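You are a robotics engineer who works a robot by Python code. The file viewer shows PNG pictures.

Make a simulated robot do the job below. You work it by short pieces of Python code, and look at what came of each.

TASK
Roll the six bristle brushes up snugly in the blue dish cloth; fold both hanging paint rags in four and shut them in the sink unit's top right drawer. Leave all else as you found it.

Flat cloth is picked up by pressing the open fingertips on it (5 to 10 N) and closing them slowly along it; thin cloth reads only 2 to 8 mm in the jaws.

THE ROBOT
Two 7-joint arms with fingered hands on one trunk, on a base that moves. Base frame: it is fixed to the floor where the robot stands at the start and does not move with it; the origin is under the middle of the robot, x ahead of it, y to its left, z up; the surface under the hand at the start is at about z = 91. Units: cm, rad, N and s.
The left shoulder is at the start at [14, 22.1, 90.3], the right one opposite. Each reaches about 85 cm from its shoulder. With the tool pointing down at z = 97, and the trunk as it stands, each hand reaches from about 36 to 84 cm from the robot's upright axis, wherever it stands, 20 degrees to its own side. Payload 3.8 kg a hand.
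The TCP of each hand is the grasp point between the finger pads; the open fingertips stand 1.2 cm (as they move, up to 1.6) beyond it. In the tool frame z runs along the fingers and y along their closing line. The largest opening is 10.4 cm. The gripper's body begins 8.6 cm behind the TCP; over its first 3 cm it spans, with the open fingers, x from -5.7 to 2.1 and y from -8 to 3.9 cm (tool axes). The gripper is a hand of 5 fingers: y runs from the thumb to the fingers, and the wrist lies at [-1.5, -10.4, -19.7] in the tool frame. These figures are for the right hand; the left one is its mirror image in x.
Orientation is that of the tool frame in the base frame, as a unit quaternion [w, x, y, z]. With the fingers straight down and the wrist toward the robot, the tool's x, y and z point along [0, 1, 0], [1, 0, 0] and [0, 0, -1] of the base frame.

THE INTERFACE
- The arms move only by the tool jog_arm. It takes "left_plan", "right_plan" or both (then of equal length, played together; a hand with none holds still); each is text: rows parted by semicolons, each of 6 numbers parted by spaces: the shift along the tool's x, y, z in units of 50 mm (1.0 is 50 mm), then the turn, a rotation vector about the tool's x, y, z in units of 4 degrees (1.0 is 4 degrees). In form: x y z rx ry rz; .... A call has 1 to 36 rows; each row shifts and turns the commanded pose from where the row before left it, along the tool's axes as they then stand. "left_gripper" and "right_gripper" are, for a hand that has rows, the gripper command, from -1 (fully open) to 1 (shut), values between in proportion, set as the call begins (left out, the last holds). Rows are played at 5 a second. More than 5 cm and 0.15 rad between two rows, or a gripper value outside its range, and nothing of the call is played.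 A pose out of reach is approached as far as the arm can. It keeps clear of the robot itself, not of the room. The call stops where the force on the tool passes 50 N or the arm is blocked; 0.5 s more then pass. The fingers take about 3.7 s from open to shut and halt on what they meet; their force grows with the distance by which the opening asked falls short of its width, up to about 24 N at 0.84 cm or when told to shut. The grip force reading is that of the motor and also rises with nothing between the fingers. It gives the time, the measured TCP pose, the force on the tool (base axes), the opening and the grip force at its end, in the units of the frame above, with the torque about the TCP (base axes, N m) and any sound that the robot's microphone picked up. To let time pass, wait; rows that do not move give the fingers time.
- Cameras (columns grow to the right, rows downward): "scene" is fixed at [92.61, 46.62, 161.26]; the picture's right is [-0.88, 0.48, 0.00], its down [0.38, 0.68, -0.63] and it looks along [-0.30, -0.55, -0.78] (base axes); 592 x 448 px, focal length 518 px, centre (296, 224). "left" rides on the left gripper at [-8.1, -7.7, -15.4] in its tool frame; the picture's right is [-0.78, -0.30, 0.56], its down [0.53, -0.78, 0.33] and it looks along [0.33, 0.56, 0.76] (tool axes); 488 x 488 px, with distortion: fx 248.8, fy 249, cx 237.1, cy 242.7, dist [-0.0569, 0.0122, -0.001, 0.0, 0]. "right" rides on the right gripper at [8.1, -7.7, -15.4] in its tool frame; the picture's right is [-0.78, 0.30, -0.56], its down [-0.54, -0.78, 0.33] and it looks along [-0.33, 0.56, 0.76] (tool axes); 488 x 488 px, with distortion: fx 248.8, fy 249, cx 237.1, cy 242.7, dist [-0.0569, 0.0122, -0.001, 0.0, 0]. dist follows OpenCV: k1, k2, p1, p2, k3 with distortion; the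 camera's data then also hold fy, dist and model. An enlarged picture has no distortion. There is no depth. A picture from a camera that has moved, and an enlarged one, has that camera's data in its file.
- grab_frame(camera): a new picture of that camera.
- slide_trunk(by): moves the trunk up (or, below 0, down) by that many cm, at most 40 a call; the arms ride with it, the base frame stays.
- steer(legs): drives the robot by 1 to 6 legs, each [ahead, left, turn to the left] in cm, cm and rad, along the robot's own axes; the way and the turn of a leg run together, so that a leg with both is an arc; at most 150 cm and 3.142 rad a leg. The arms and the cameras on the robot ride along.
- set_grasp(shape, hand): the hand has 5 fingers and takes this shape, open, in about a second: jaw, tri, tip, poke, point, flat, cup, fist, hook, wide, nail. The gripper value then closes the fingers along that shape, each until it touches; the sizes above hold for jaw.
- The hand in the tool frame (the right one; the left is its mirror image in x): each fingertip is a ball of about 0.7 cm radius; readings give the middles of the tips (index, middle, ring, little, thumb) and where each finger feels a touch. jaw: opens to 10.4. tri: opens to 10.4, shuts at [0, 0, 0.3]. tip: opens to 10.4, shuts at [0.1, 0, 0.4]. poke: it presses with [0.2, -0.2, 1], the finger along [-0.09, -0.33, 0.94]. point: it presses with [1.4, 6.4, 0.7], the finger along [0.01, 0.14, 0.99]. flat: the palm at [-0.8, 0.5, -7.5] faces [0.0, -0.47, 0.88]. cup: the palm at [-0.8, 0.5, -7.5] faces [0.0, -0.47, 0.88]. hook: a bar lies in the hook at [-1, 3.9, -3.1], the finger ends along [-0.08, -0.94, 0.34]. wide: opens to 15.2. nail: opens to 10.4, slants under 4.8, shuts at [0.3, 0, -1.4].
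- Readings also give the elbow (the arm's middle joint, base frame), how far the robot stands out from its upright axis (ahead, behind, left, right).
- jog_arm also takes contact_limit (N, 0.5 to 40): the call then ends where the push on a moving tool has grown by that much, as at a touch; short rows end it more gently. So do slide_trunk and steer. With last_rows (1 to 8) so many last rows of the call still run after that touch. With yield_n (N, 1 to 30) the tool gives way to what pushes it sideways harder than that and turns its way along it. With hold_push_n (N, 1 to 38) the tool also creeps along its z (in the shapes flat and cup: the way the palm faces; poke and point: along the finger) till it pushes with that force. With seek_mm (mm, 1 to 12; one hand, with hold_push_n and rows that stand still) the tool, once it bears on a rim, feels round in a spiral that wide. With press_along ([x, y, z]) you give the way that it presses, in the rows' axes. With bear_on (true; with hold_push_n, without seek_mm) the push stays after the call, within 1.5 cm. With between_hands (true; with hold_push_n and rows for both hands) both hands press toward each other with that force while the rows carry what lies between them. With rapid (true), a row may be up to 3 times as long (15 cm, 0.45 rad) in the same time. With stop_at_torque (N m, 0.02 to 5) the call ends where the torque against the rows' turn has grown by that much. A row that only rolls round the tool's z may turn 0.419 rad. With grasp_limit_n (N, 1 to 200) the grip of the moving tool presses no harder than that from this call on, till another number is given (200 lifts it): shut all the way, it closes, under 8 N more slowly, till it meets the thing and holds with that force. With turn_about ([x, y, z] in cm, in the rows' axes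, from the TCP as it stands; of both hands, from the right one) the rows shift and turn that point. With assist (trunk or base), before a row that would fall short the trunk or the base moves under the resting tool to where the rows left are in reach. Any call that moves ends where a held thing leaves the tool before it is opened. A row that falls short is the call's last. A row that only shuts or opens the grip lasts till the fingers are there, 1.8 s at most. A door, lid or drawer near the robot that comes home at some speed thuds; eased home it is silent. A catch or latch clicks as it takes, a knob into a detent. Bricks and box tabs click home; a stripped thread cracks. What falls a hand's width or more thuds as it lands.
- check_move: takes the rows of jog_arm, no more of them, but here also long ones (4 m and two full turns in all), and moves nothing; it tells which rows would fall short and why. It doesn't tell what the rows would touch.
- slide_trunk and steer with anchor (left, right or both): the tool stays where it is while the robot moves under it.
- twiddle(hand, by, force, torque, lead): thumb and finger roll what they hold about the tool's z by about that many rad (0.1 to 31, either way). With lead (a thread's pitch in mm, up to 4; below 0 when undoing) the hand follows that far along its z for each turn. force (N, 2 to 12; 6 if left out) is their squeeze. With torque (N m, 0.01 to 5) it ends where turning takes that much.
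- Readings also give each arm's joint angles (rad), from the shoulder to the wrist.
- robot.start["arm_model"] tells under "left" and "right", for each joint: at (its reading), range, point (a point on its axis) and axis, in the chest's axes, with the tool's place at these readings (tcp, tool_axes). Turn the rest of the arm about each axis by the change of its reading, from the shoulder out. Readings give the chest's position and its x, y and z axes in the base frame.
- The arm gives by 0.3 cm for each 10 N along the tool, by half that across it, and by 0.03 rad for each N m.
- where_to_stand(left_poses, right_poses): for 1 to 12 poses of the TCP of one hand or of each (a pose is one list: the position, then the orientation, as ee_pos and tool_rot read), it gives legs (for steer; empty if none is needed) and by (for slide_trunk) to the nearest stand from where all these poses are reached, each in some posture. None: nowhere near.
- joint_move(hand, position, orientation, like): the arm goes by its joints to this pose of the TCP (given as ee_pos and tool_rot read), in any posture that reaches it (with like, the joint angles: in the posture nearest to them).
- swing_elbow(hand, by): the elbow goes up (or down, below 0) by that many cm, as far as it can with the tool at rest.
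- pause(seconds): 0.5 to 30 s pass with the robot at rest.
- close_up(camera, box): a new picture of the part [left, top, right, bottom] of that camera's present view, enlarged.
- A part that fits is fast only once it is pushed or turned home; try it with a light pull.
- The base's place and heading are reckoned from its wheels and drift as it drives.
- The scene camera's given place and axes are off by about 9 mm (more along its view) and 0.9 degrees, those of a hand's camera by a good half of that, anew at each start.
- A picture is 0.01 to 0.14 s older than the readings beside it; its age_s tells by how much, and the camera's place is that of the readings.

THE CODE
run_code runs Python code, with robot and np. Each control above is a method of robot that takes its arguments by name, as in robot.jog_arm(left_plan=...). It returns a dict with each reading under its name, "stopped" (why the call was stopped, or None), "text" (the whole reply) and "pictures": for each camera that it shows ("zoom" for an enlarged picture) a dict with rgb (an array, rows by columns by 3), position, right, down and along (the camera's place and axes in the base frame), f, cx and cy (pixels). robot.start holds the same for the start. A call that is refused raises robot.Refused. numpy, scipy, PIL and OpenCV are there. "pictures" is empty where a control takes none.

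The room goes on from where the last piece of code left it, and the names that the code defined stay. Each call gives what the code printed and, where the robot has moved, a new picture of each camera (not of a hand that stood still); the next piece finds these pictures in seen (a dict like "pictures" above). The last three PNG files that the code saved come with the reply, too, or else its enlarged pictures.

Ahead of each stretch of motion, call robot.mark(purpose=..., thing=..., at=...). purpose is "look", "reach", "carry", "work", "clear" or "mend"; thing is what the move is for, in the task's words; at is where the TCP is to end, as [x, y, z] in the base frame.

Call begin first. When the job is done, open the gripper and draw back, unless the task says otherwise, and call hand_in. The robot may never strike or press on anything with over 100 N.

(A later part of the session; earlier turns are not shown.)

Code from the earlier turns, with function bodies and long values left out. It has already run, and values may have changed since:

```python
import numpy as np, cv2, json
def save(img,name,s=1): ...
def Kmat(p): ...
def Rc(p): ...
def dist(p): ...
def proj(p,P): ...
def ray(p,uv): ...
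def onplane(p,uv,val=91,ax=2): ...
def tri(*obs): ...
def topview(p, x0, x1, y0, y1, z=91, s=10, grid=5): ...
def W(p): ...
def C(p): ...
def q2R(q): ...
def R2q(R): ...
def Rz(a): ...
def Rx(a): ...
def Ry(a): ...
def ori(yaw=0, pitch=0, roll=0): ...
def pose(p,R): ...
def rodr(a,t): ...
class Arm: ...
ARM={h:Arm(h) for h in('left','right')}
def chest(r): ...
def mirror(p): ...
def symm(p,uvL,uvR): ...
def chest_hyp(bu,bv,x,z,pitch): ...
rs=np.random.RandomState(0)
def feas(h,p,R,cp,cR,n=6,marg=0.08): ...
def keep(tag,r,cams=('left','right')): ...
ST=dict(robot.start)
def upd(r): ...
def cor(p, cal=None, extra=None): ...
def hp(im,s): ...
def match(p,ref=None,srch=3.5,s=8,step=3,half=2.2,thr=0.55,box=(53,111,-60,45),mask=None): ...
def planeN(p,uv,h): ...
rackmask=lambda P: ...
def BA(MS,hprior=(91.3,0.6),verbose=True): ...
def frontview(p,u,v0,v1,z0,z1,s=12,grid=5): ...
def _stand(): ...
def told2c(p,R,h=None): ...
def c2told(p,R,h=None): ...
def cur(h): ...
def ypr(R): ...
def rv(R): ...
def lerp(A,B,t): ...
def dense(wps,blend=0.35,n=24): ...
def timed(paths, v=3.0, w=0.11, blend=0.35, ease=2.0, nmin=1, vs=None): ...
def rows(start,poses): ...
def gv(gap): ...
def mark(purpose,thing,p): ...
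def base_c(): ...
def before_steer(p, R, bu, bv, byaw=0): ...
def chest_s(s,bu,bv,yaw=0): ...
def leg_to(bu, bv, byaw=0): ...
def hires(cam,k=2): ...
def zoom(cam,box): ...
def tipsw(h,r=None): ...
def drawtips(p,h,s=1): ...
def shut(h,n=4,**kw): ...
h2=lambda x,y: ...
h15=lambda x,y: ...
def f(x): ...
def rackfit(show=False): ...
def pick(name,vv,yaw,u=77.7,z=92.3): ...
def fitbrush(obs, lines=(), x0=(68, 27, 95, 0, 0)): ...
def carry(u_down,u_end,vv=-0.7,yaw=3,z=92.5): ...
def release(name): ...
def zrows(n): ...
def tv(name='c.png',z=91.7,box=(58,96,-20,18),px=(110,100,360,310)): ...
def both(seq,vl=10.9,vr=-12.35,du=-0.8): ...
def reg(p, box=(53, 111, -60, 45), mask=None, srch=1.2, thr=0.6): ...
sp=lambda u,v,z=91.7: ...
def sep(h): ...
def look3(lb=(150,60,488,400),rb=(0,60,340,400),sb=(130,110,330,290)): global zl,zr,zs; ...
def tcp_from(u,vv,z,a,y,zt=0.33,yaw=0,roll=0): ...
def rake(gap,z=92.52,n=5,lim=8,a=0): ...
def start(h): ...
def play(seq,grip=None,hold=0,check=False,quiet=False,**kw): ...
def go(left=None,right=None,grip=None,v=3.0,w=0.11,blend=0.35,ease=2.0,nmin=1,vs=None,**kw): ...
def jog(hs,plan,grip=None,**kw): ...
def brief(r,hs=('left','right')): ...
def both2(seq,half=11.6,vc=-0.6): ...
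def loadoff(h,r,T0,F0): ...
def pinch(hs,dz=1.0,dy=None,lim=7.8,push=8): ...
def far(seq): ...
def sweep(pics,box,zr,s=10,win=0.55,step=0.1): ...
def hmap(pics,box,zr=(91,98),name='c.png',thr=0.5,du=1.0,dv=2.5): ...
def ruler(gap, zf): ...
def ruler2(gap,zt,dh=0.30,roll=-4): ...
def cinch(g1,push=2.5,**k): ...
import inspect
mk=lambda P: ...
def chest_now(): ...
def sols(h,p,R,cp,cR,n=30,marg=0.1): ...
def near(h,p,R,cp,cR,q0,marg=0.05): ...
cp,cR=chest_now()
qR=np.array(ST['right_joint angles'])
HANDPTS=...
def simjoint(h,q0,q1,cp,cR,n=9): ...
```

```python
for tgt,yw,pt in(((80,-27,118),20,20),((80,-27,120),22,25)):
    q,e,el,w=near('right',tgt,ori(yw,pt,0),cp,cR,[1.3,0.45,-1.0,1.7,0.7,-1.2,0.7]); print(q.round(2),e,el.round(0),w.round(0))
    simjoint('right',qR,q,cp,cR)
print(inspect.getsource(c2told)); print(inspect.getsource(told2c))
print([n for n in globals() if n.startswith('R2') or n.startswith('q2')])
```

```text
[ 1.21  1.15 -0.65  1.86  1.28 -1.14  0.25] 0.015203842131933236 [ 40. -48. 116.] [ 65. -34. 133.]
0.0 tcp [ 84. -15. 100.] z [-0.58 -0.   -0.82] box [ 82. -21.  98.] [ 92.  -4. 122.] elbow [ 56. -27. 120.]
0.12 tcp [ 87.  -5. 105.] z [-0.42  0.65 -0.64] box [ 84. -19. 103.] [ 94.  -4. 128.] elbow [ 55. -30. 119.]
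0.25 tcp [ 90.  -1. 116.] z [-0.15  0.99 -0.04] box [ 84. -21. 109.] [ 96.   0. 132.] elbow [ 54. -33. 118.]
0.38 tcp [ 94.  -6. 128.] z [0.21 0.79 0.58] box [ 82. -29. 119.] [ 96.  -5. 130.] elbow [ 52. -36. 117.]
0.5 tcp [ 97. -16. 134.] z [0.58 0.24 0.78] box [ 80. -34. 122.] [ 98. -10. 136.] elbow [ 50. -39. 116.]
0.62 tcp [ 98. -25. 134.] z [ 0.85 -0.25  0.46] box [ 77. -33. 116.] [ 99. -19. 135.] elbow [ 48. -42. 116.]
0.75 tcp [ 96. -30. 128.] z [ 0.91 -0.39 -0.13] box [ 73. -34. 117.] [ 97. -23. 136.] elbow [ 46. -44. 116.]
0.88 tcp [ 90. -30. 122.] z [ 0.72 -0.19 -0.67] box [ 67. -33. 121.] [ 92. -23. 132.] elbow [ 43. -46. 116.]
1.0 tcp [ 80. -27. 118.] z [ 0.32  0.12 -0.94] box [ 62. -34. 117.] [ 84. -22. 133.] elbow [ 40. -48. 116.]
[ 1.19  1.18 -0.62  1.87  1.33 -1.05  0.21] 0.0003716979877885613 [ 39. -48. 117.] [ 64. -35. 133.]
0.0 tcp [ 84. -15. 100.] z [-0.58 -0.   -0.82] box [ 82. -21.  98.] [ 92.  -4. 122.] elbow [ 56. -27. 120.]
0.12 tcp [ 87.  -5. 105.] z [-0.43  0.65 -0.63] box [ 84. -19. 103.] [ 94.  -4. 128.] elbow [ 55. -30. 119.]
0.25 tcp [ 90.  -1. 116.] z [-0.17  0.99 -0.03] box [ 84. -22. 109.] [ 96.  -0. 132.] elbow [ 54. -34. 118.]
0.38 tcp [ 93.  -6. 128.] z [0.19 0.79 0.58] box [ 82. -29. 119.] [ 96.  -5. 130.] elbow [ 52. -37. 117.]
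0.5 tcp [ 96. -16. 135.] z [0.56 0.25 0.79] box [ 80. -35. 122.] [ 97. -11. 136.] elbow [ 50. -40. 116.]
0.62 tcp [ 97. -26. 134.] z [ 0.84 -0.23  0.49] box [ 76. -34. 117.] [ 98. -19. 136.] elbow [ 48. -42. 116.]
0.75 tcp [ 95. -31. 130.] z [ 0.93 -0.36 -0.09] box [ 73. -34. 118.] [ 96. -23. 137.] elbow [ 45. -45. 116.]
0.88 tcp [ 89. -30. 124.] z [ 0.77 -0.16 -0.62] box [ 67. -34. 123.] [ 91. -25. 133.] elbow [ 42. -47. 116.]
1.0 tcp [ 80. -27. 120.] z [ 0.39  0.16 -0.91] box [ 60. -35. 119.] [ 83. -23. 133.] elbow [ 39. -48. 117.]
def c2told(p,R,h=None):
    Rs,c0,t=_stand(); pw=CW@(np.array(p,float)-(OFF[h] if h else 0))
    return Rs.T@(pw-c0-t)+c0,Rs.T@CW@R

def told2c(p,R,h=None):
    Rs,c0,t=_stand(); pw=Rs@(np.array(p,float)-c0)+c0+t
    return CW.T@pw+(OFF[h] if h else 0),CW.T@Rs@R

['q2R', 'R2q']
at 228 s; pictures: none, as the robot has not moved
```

```python
for tgt,yw,pt,q0 in(((73,-25,117),18,18,[0.9,0.4,-0.7,2.0,0.5,-1.2,0.7]),((75,-24,112),18,15,[0.8,0.4,-0.7,2.0,0.5,-1.2,0.7])):
    a=ARM['right']; best=None
    for q,el,w in sols('right',tgt,ori(yw,pt,0),cp,cR,n=60):
        if q[5]>0: continue
        um=max((cp+cR@a.fk(qR+(q-qR)*t)[0])[0] for t in np.linspace(0,1,12))
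        c=np.abs(q-qR)[:4].sum()
        if best is None or c<best[0]: best=(c,q,um,el)
    print(best); simjoint('right',qR,best[1],cp,cR)
```

```text
(np.float64(2.892249840845782), array([ 1.88083201,  1.4278195 , -1.40929617,  2.1428945 ,  1.38591165,
       -1.00331347,  0.50348728]), np.float64(92.1457237370449), array([ 33.58692863, -50.59935306, 122.1310714 ]))
0.0 tcp [ 84. -15. 100.] z [-0.58 -0.   -0.82] box [ 82. -21.  98.] [ 92.  -4. 122.] elbow [ 56. -27. 120.]
0.12 tcp [ 87.  -7. 106.] z [-0.39  0.6  -0.7 ] box [ 84. -19. 105.] [ 94.  -6. 129.] elbow [ 55. -31. 121.]
0.25 tcp [ 89.  -3. 118.] z [-0.15  0.97 -0.18] box [ 83. -22. 112.] [ 95.  -2. 135.] elbow [ 53. -35. 122.]
0.38 tcp [ 90.  -5. 130.] z [0.17 0.89 0.42] box [ 80. -28. 121.] [ 93.  -4. 135.] elbow [ 51. -39. 122.]
0.5 tcp [ 92. -12. 137.] z [0.54 0.45 0.71] box [ 77. -34. 128.] [ 93.  -9. 139.] elbow [ 48. -42. 123.]
0.62 tcp [ 92. -20. 138.] z [ 0.86 -0.04  0.5 ] box [ 72. -33. 122.] [ 93. -14. 138.] elbow [ 45. -45. 123.]
0.75 tcp [ 90. -25. 132.] z [ 0.96 -0.27 -0.06] box [ 68. -31. 120.] [ 91. -19. 139.] elbow [ 41. -47. 123.]
0.88 tcp [ 83. -27. 124.] z [ 0.75 -0.17 -0.64] box [ 61. -31. 123.] [ 85. -21. 134.] elbow [ 38. -49. 123.]
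1.0 tcp [ 73. -25. 117.] z [ 0.29  0.1  -0.95] box [ 55. -31. 116.] [ 77. -19. 133.] elbow [ 34. -51. 122.]
(np.float64(2.6446655361026132), array([ 1.7564318 ,  1.35932738, -1.42285543,  2.10176178,  1.28797205,
       -0.9579359 ,  0.5406999 ]), np.float64(93.57870208911882), array([ 35.71917455, -50.0496502 , 121.427503  ]))
0.0 tcp [ 84. -15. 100.] z [-0.58 -0.   -0.82] box [ 82. -21.  98.] [ 92.  -4. 122.] elbow [ 56. -27. 120.]
0.12 tcp [ 87.  -7. 105.] z [-0.41  0.59 -0.7 ] box [ 83. -19. 104.] [ 94.  -6. 128.] elbow [ 55. -31. 121.]
0.25 tcp [ 89.  -2. 115.] z [-0.17  0.97 -0.2 ] box [ 83. -22. 109.] [ 95.  -1. 133.] elbow [ 53. -35. 121.]
0.38 tcp [ 91.  -4. 126.] z [0.17 0.91 0.38] box [ 81. -27. 118.] [ 94.  -3. 132.] elbow [ 51. -38. 121.]
0.5 tcp [ 93. -10. 132.] z [0.57 0.49 0.66] box [ 78. -32. 123.] [ 94.  -7. 134.] elbow [ 49. -41. 122.]
0.62 tcp [ 94. -18. 132.] z [0.89 0.01 0.45] box [ 74. -31. 118.] [ 95. -12. 133.] elbow [ 46. -44. 122.]
0.75 tcp [ 92. -23. 127.] z [ 0.97 -0.24 -0.11] box [ 70. -29. 116.] [ 93. -17. 134.] elbow [ 43. -47. 122.]
0.88 tcp [ 85. -25. 119.] z [ 0.72 -0.17 -0.68] box [ 62. -30. 118.] [ 87. -19. 128.] elbow [ 39. -49. 122.]
1.0 tcp [ 75. -24. 112.] z [ 0.25  0.08 -0.97] box [ 58. -30. 111.] [ 79. -18. 128.] elbow [ 36. -50. 121.]
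at 228 s; pictures: none, as the robot has not moved
```

```python
def bestmarg(h,p,R,cp,cR,sgn,n=30):
    a=ARM[h]; best=None
    for q,el,w in sols(h,p,R,cp,cR,n=n,marg=0.02):
        if q[5]*sgn<0: continue
        m=np.minimum(q-a.rng[:,0],a.rng[:,1]-q).min()
        if best is None or m>best[0]: best=(round(m,2),q.round(2),el.round(0))
    return best
for bv in (0,-6.7):
  cp2,cR2=chest_s(25,23.5,bv)
  for p,yw,pt in(((80,-24,118),18,20),((100.5,-15,137),15,52),((88,-15,115),15,45),((75,-15,100),15,45),((68,-15,93),15,40),((80,-15,93),15,40)):
    print(bv,p,yw,pt,bestmarg('right',p,ori(yw,pt,0),cp2,cR2,+1))
```

```text
0 (80, -24, 118) 18 20 (np.float64(0.37), array([-0.27,  2.15,  0.5 ,  1.91, -1.46,  0.52, -2.63]), array([ 36., -46., 135.]))
0 (100.5, -15, 137) 15 52 (np.float64(0.39), array([ 1.92,  0.55, -1.35,  1.06, -2.13,  0.51, -2.61]), array([ 52., -35., 127.]))
0 (88, -15, 115) 15 45 (np.float64(0.12), array([ 0.75,  0.49, -0.33,  1.91, -2.75,  0.93, -2.82]), array([ 46., -35., 101.]))
0 (75, -15, 100) 15 45 (np.float64(0.17), array([-0.82,  2.34,  0.34,  2.31,  2.69,  1.09, -0.71]), array([ 45., -42., 131.]))
0 (68, -15, 93) 15 40 (np.float64(0.12), array([ 1.71,  1.2 , -2.37,  2.4 ,  2.53,  1.04, -1.12]), array([ 40., -49., 119.]))
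0 (80, -15, 93) 15 40 (np.float64(0.09), array([ 0.06,  0.07, -0.05,  2.02, -2.78,  0.67,  2.87]), array([ 29., -24.,  91.]))
-6.7 (80, -24, 118) 18 20 (np.float64(0.36), array([ 1.23,  0.87, -0.65,  1.95, -2.16,  1.34, -2.64]), array([ 46., -50., 114.]))
-6.7 (100.5, -15, 137) 15 52 (np.float64(0.05), array([ 1.55,  0.13, -0.46,  1.03, -2.71,  0.81, -2.95]), array([ 56., -31., 120.]))
-6.7 (88, -15, 115) 15 45 None
-6.7 (75, -15, 100) 15 45 (np.float64(0.07), array([ 1.12,  1.02, -1.48,  2.28,  2.79,  1.  , -1.55]), array([ 42., -52., 111.]))
-6.7 (68, -15, 93) 15 40 (np.float64(0.15), array([-0.01,  0.71, -0.61,  2.37,  2.67,  0.78, -2.16]), array([ 27., -47.,  97.]))
-6.7 (80, -15, 93) 15 40 (np.float64(0.05), array([ 1.67,  0.78, -2.16,  1.99,  2.81,  0.98, -1.08]), array([ 50., -48., 119.]))
at 228 s; pictures: none, as the robot has not moved
```

```python
p0,R0l=cur('left'); Rg=ori(-3,0.8,-4)
PG=np.array([74.9,-2.0,92.45])
mark('reach','bristle brushes in the blue dish cloth',PG)
pr0,Rr0=cur('right'); Rv=ori(10,0,25); PV=np.array([80,-27,107.])
lw=[(p0+[0.3,0,3.8],R0l),(PG+[-0.3,0,3.6],Rg),(PG+[0,0,1.0],Rg)]
rw=[lerp((pr0,Rr0),(PV,Rv),0.3),lerp((pr0,Rr0),(PV,Rv),0.8),(PV,Rv)]
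go(left=lw,right=rw,check=True)
r=go(left=lw,right=rw,grip={'left':7.7},v=2.2,w=0.11,blend=0.3,hold=1)
print(tipsw('left').round(2))
look3(rb=(0,100,300,400))
```

```text
check 9 rows: every row is in reach
stopped: None t 230.3
  left uvz [74.86 -2.01 93.3 ] ypr [-2.9  0.8 -4. ] F [ 0.3 -0.3 -0.3] gap 7.8 grip 0.0 q [ 1.26  0.44 -1.35  1.79  0.62 -1.41  1.28]
  right uvz [ 80.16 -27.02 107.07] ypr [10.  0. 25.] F [ 0.1  0.2 -0.1] gap 3.17 grip 0.0 q [ 1.43  1.17 -1.16  1.59 -1.42  1.04 -2.82]
[[79.33 -2.8  93.03]
 [79.47 -1.17 92.89]
 [79.48  0.56 93.12]
 [79.82  2.03 94.5 ]
 [70.25 -1.83 92.89]]
at 230 s; pictures: scene, right, left, a.png, b.png, c.png
```

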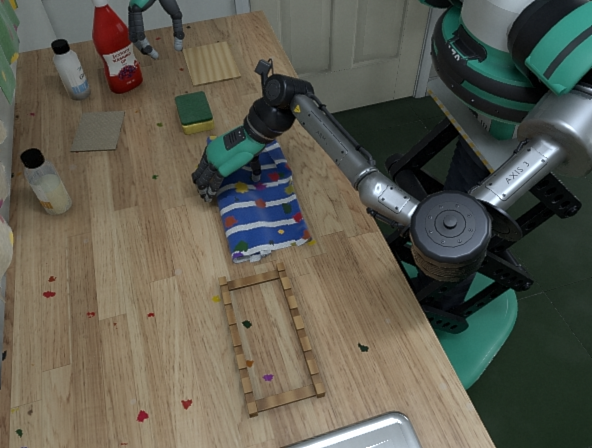

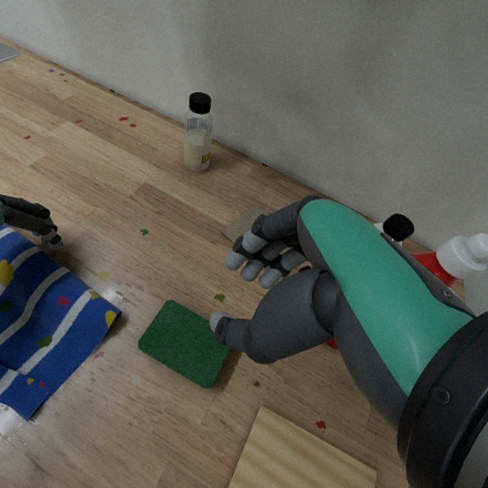

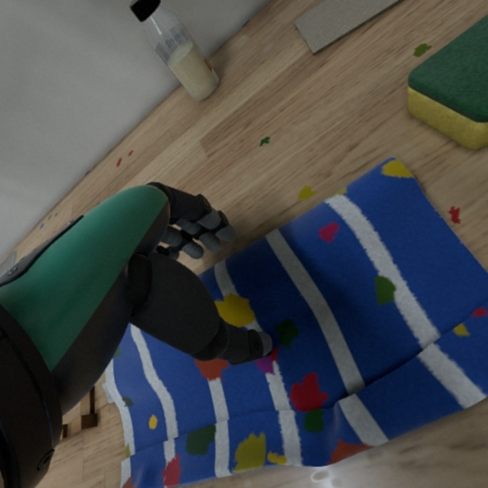

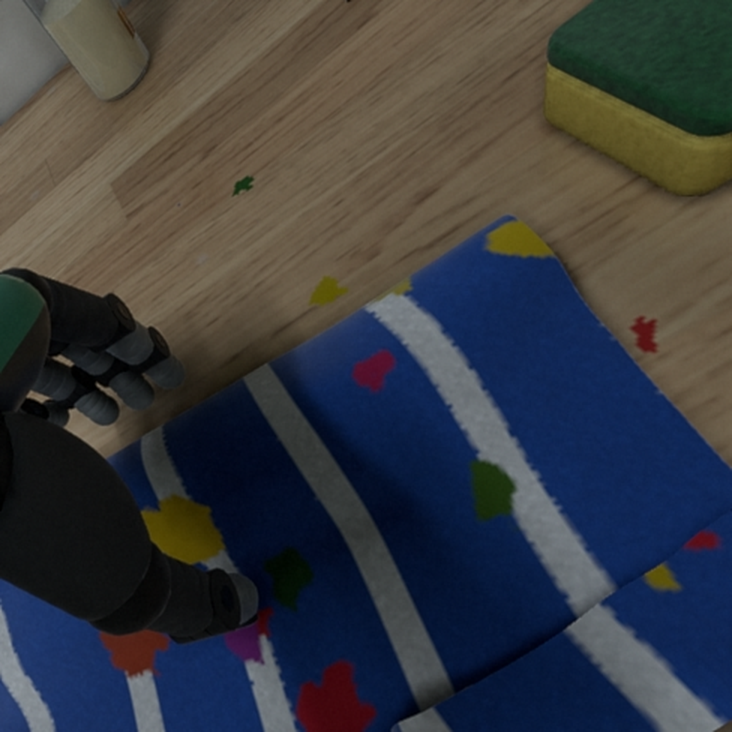

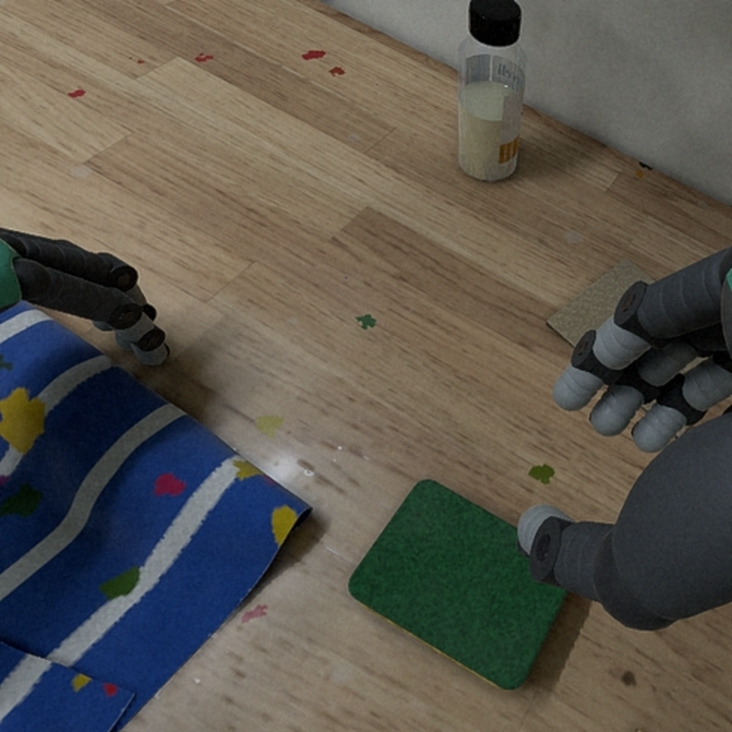

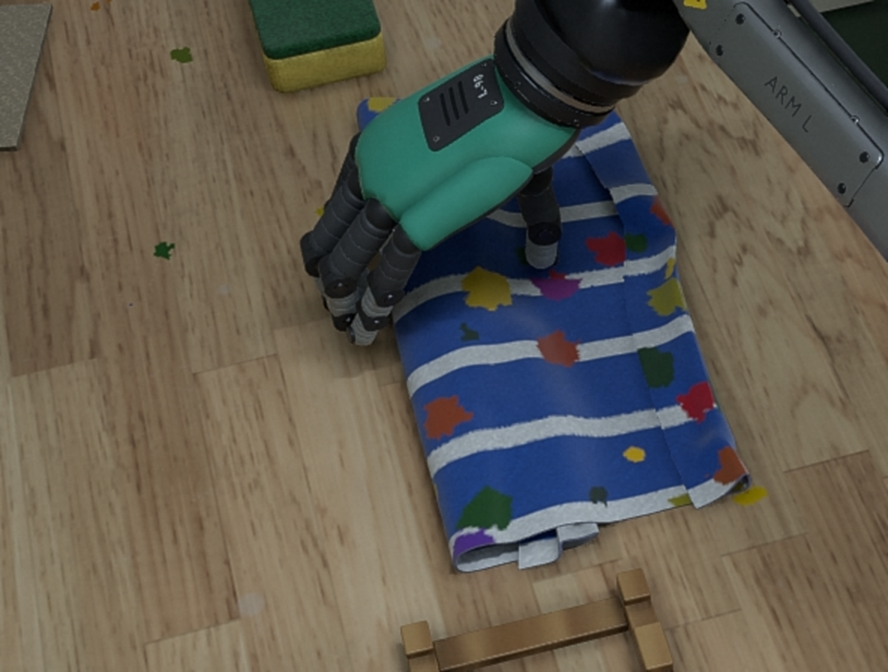

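```python
mark('work','blue dish cloth',(72.8,-1.9,92.45))
Rd=ori(-3,2.3,-4); p=np.array([74.9,-2.0,92.42])
r=play({'left':[(p+[0,0,0.45],Rd),(p+[0,0,0.15],Rd),(p,Rd)]},hold=3,hold_push_n=2.5)
print(tipsw('left')[[0,1,2,4]].round(2))
p=cur('left')[0]; d=Rz(-3)@np.array([-2.2,0,0])
r=play({'left':[(p+d*t,Rd) for t in (0.15,0.4,0.65,0.88,1)]},hold=1,hold_push_n=2.5)
print(tipsw('left')[[0,1,2,4]].round(2))
look3(rb=(0,150,240,430))
```

```text
stopped: None t 232.0
  left uvz [74.9  -2.03 92.27] ypr [-3.   2.1 -4.2] F [0.6 0.2 2.4] gap 7.58 grip 0.0 q [ 1.24  0.45 -1.36  1.8   0.58 -1.39  1.3 ]
   > left_mean force: [0.84, -0.05, 3.93]
[[79.37 -2.82 92.1 ]
 [79.52 -1.2  91.96]
 [79.52  0.54 92.18]
 [70.24 -1.78 91.77]]
stopped: None t 233.6
  left uvz [72.67 -1.94 92.24] ypr [-3.   2.  -3.8] F [ 1.2 -0.3  2.5] gap 7.49 grip 0.1 q [ 1.22  0.47 -1.37  1.88  0.56 -1.44  1.33]
[[77.15 -2.73 92.06]
 [77.3  -1.1  91.92]
 [77.3   0.63 92.15]
 [68.07 -1.77 91.75]]
at 234 s; pictures: scene, left, a.png, b.png, c.png
```

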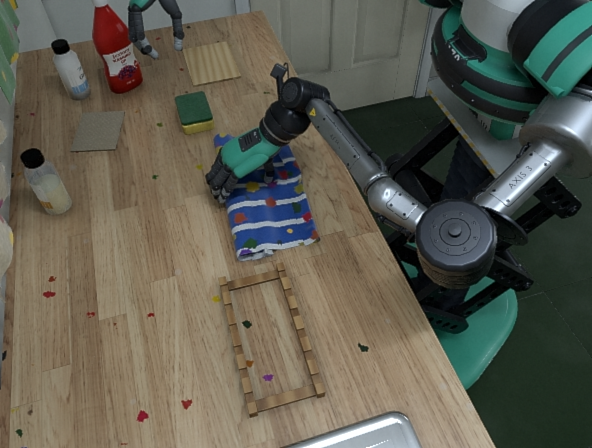

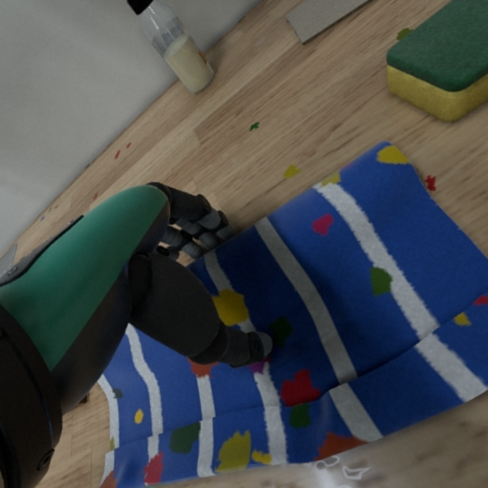

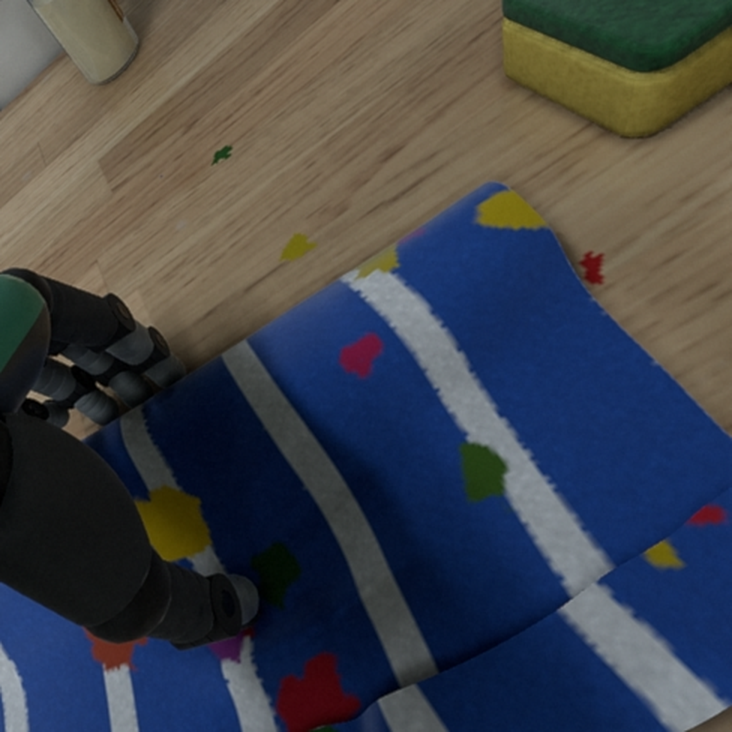

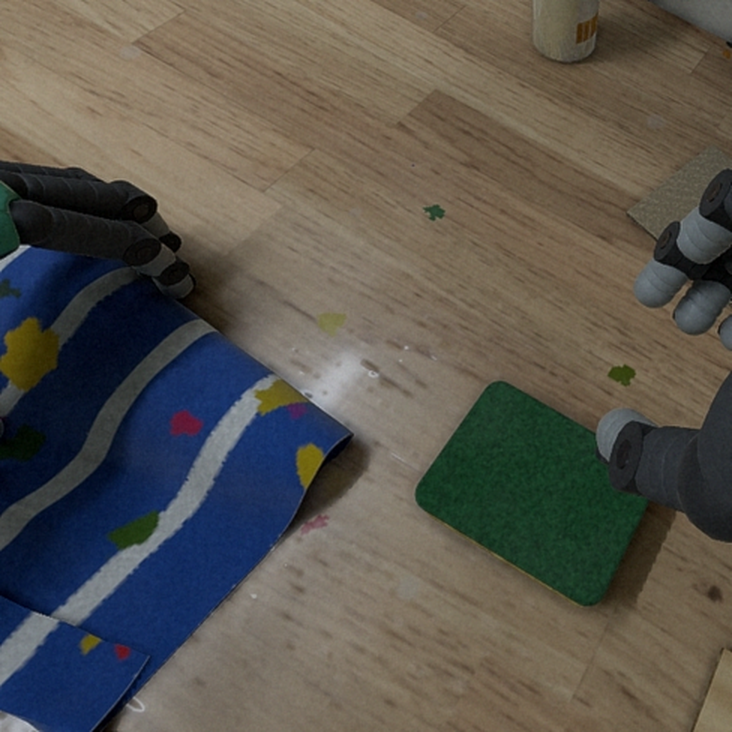

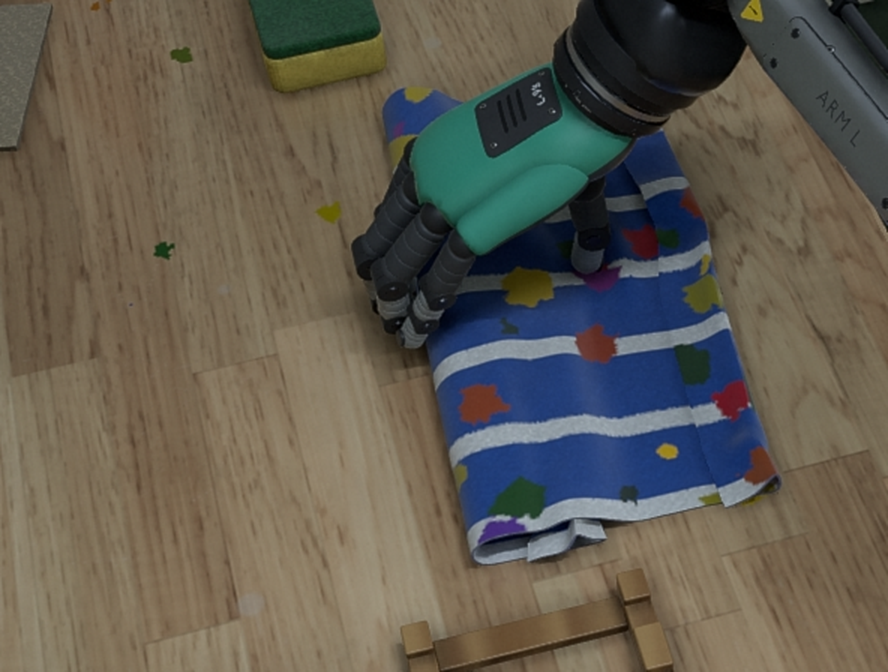

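```python
pl=reg(hires('left'),mask=mk); pr=reg(hires('right'),mask=mk)
ps=zoom('scene',(170,110,350,290))
Zm,Q=hmap([ps,pl,pr],(61,81,-17,15),zr=(91,96),name='a.png',du=0.6)
zs=tv('c.png',z=92,box=(58,90,-20,18))
z=zoom('scene',(215,200,315,275)); save(z['rgb'],'b.png',1.5)
```

```text
left 83 med 0.018 shift [0.17 0.12 0.02] [-0.18  0.22  0.03]
right 135 med 0.023 shift [ 0.22  0.33 -0.05] [-0.04  0.29 -0.09]
at 234 s; pictures: a.png, c.png, b.png
```

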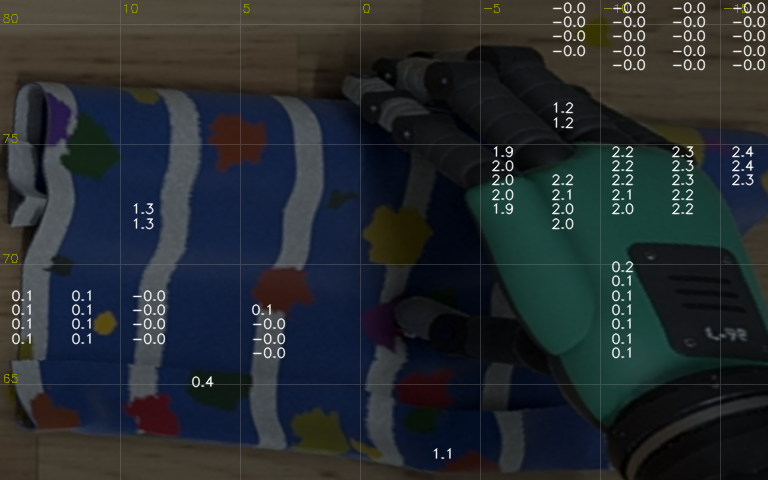

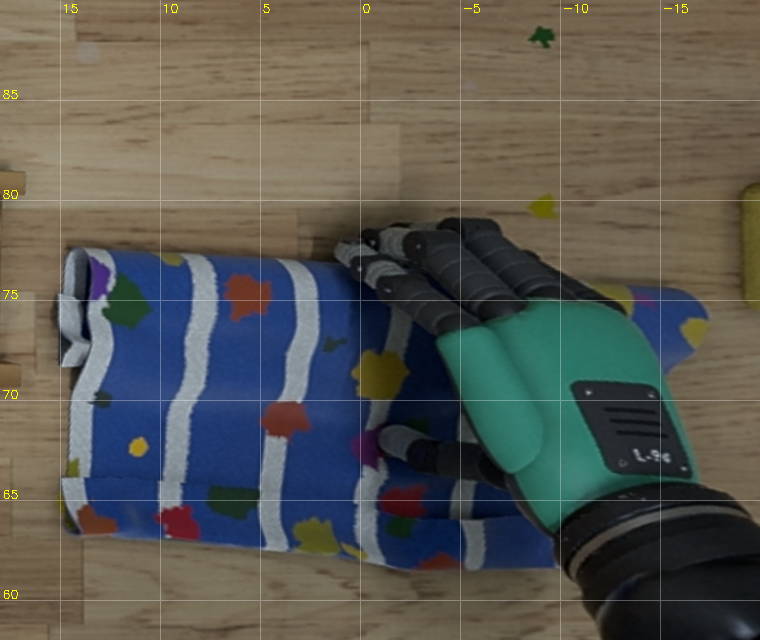

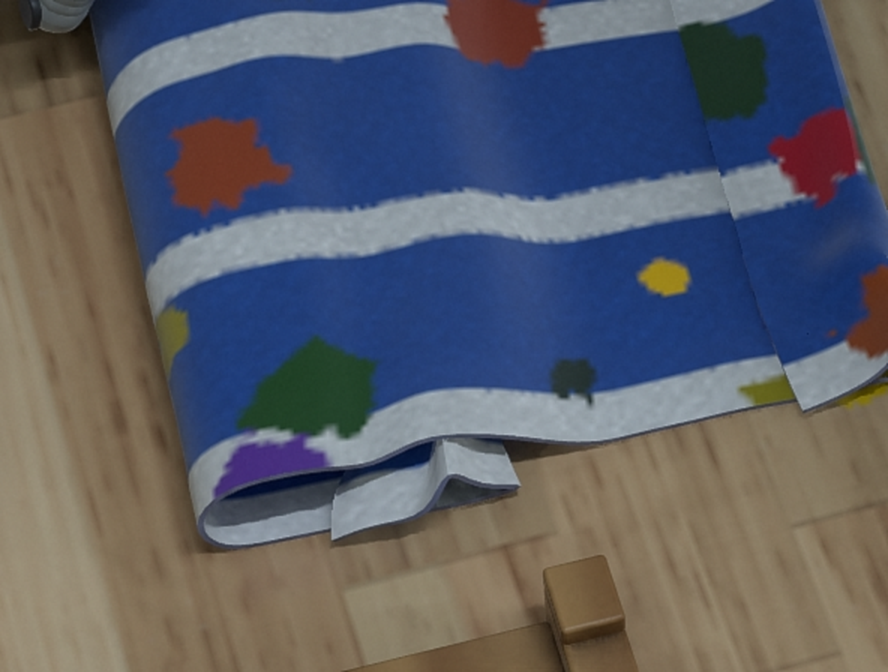

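```python
Rg=ori(-4,0.8,-4); PG=np.array([73.7,-2.0,92.42])
mark('reach','bristle brushes in the blue dish cloth',PG)
p=cur('left')[0]
seq=[(p+[0.15,0,0.22],Rg)]+[(p+(PG-p)*[t,t,1],Rg) for t in (0.4,0.7,0.9,1)]
r=play({'left':seq},grip={'left':0},hold=9,grasp_limit_n=5)
print(tipsw('left').round(2))
look3(rb=(0,150,240,430))
```

```text
stopped: None t 236.9
  left uvz [73.67 -1.99 92.41] ypr [-4.1  1.2 -4.1] F [-0.3 -0.2  2.3] gap 1.2 grip 4.8 q [ 1.23  0.46 -1.35  1.84  0.59 -1.4   1.28]
   > left_mean force: [0.44, -0.12, 1.05]
   > left_touch: [-, [1.52, 0.11, 1.2], -, -, -]
[[74.12 -2.78 91.99]
 [74.25 -0.89 91.8 ]
 [74.18  0.83 92.14]
 [74.13  2.37 93.3 ]
 [69.94 -1.85 91.96]]
at 238 s; pictures: scene, left, a.png, b.png, c.png
```

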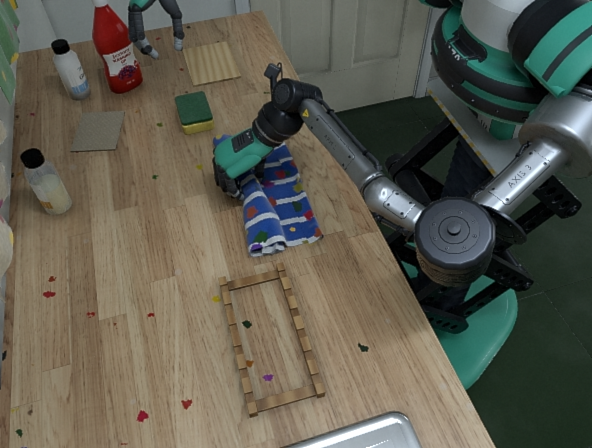

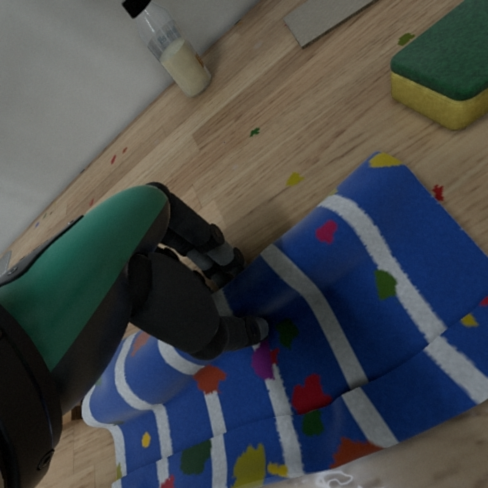

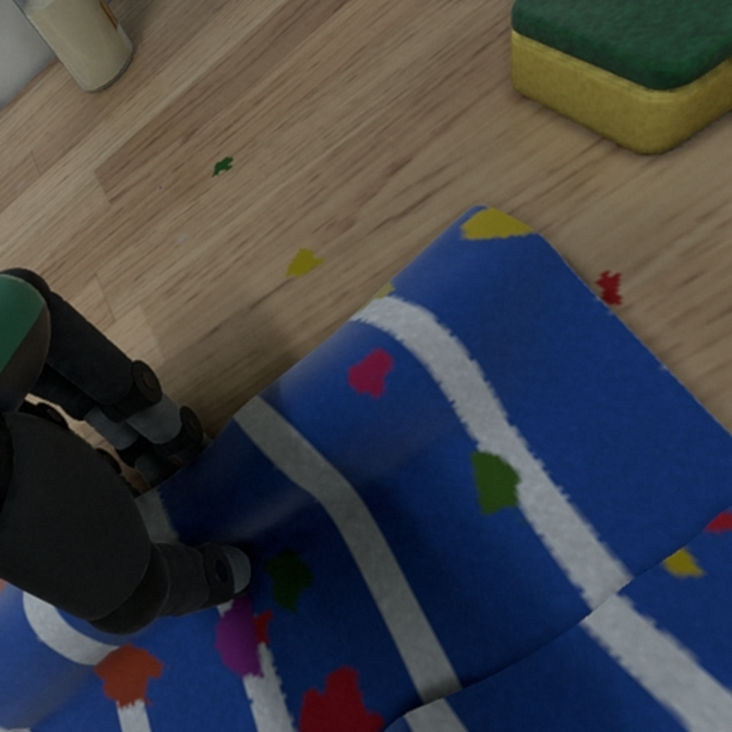

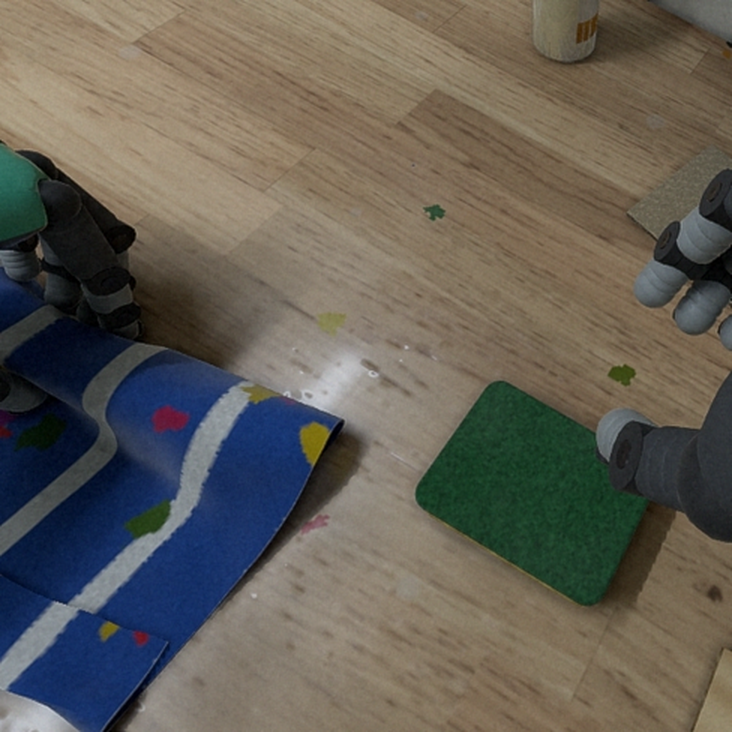

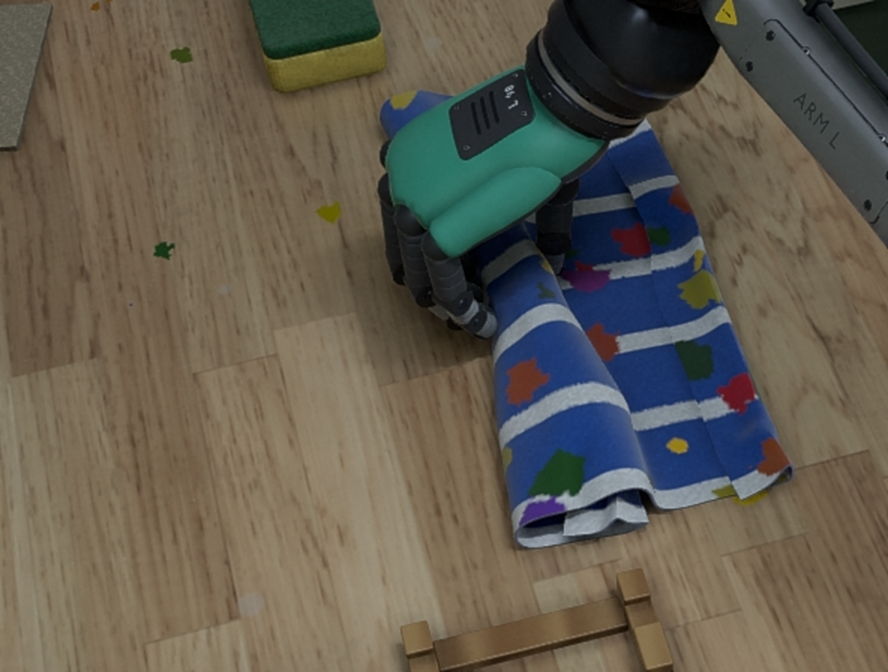

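```python
mark('carry','bristle brushes in the blue dish cloth',(86,-2,106))
p,R=start('left')
r=play({'left':[(p+[0,0,z],R) for z in (0.1,0.25,0.45,0.7,1.0,1.3,1.5)]},grip={'left':0},hold=3,grasp_limit_n=6)
print(tipsw('left').round(2), ST['left_fingertips'])
look3(rb=(0,150,240,430))
```

```text
stopped: None t 239.6
  left uvz [73.68 -2.02 93.81] ypr [-4.1  1.2 -4.1] F [ 0.2  0.1 -0.9] gap 0.12 grip 5.7 q [ 1.24  0.46 -1.34  1.85  0.61 -1.43  1.28]
   > left_mean force: [0.27, -0.03, -0.8]
[[73.79 -2.66 93.56]
 [73.78 -0.94 93.31]
 [73.83  0.84 93.52]
 [74.13  2.34 94.7 ]
 [71.38 -2.03 93.55]] [[-0.61, 0.15, 0.3], [1.12, 0.01, 0.42], [2.88, -0.06, 0.08], [4.31, 0.17, -1.2], [-0.15, -2.3, 0.22]]
at 241 s; pictures: scene, left, a.png, b.png, c.png
```

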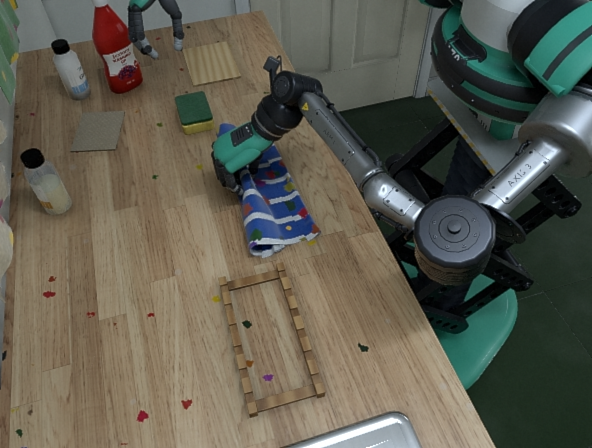

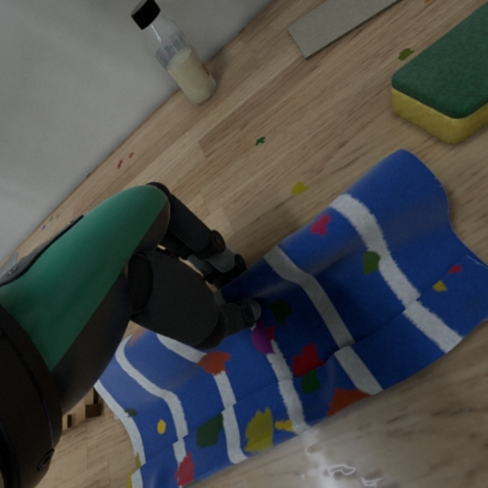

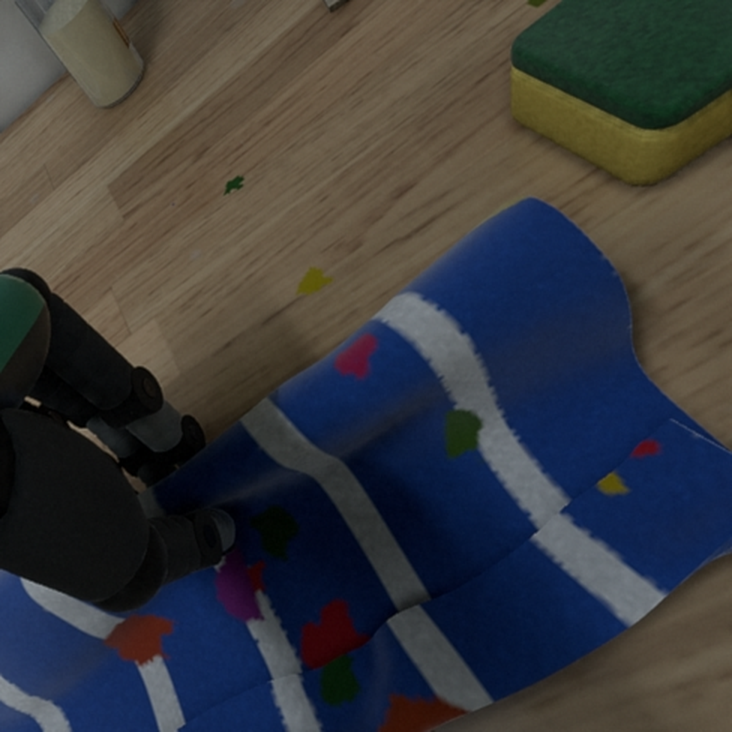

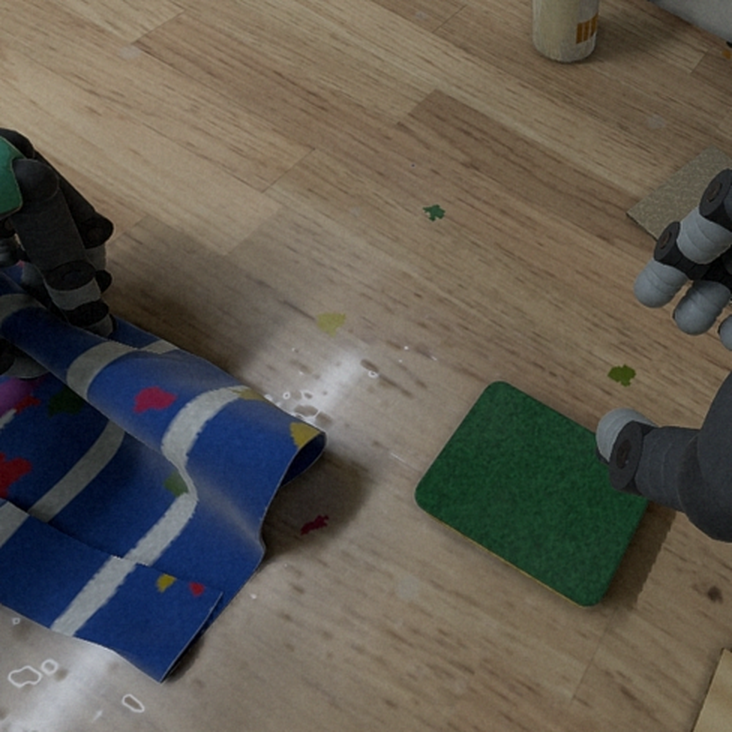

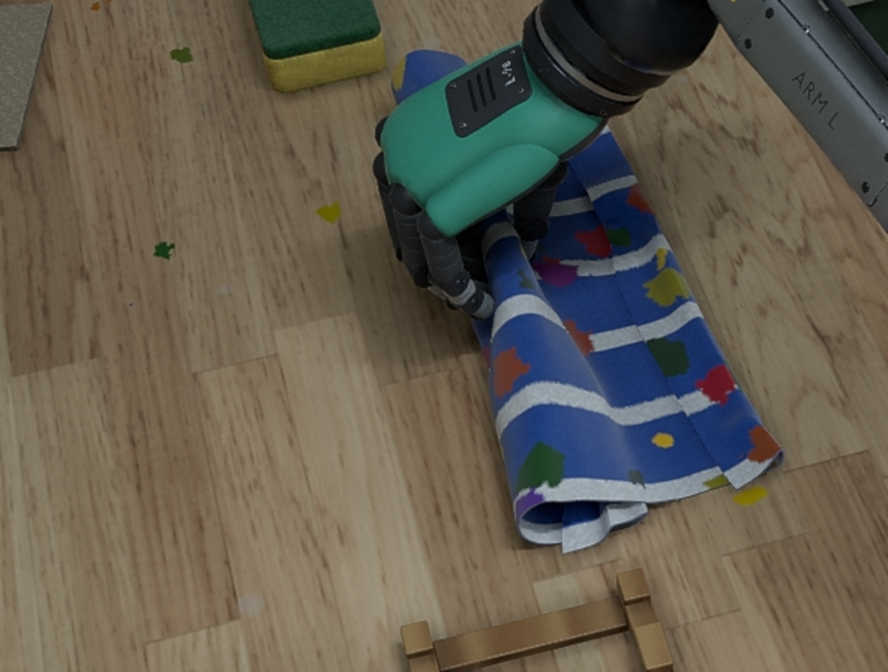

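```python
z=zoom('scene',(215,170,315,270)); save(z['rgb'],'a.png',1.8)
z2=zoom('right',(0,220,140,360)); save(z2['rgb'],'b.png',1.5)
pl=reg(hires('left'),mask=mk); pr=reg(hires('right'),mask=mk); ps=zoom('scene',(170,110,350,290))
Zm,Q=hmap([ps,pl,pr],(61,81,-17,15),zr=(91,99),name='c.png',du=0.6)
print(ST['left_torque'],ST['left_mean force'])
```

```text
left 56 med 0.017 shift [0.12 0.08 0.01] [-0.15  0.2   0.08]
right 126 med 0.021 shift [ 0.22  0.33 -0.06] [-0.04  0.29 -0.09]
[-0.03, 0.0, -0.01] [0.27, -0.03, -0.8]
at 242 s; pictures: a.png, b.png, c.png
```

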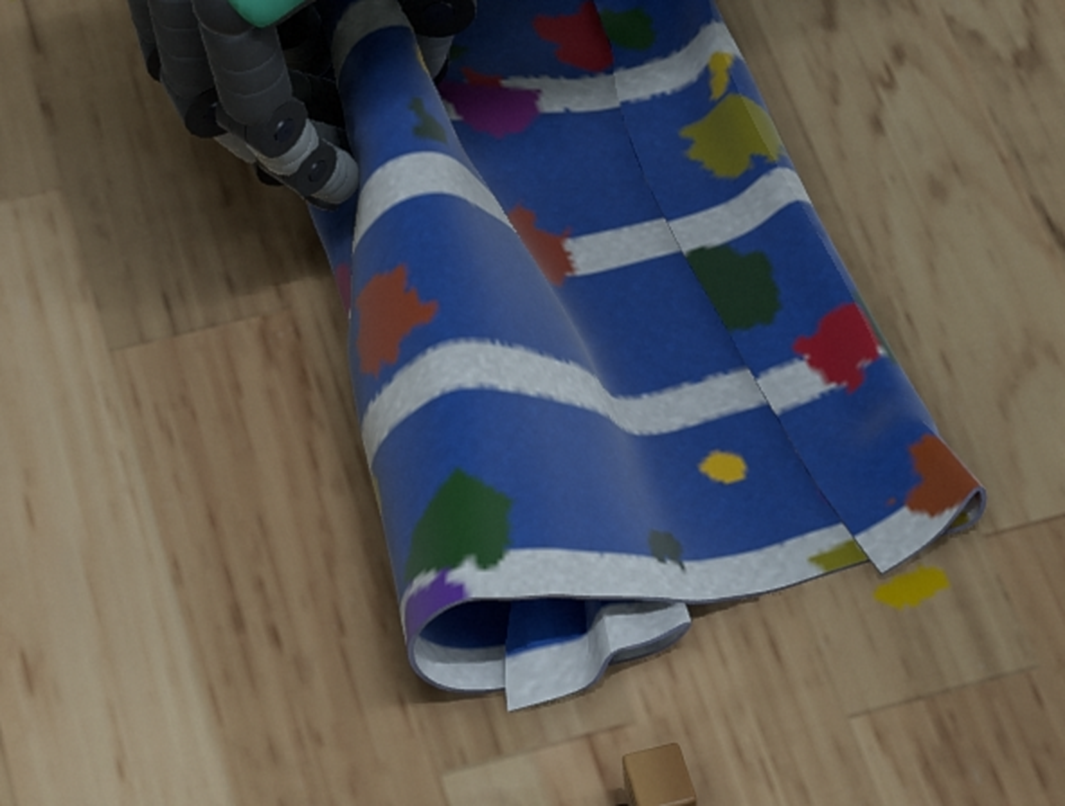

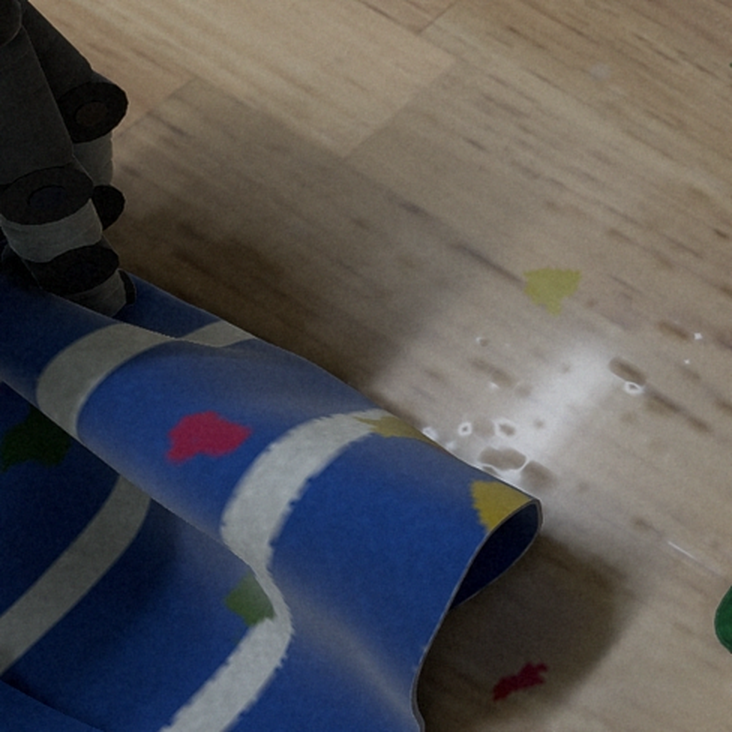

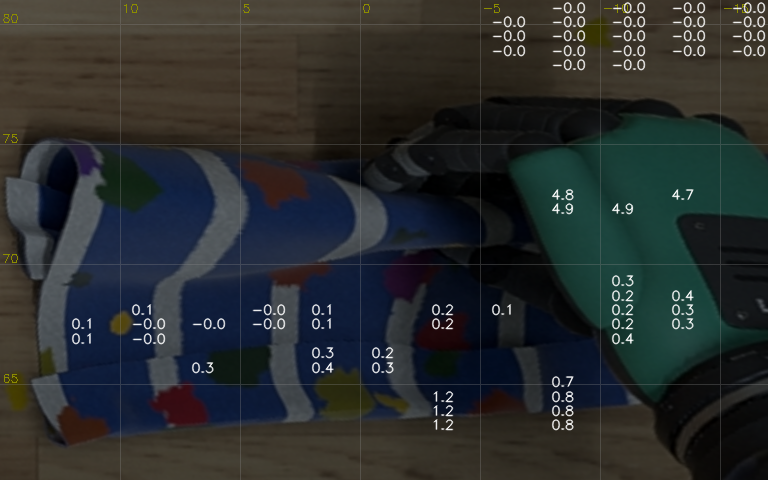

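```python
Rl=ori(-2,0.8,-2)
r=go(left=[(np.array([77.0,-2,98.3]),Rl)],v=0.8,hold=2)
print(tipsw('left').round(2), ST['left_torque'],ST['left_mean force'])
look3(rb=(0,120,260,430),sb=(130,90,330,290))
```

```text
stopped: None t 244.0
  left uvz [76.95 -2.01 98.25] ypr [-2.   1.2 -2. ] F [-0.   0.1 -0.9] gap 0.12 grip 6.0 q [ 1.33  0.39 -1.28  1.73  0.68 -1.5   1.2 ]
   > left_mean force: [0.2, 0.04, -0.89]
[[77.09 -2.63 97.97]
 [77.01 -0.9  97.79]
 [76.99  0.87 98.07]
 [77.25  2.33 99.3 ]
 [74.65 -2.09 97.99]] [-0.04, -0.02, -0.02] [0.2, 0.04, -0.89]
at 245 s; pictures: scene, left, a.png, b.png, c.png
```

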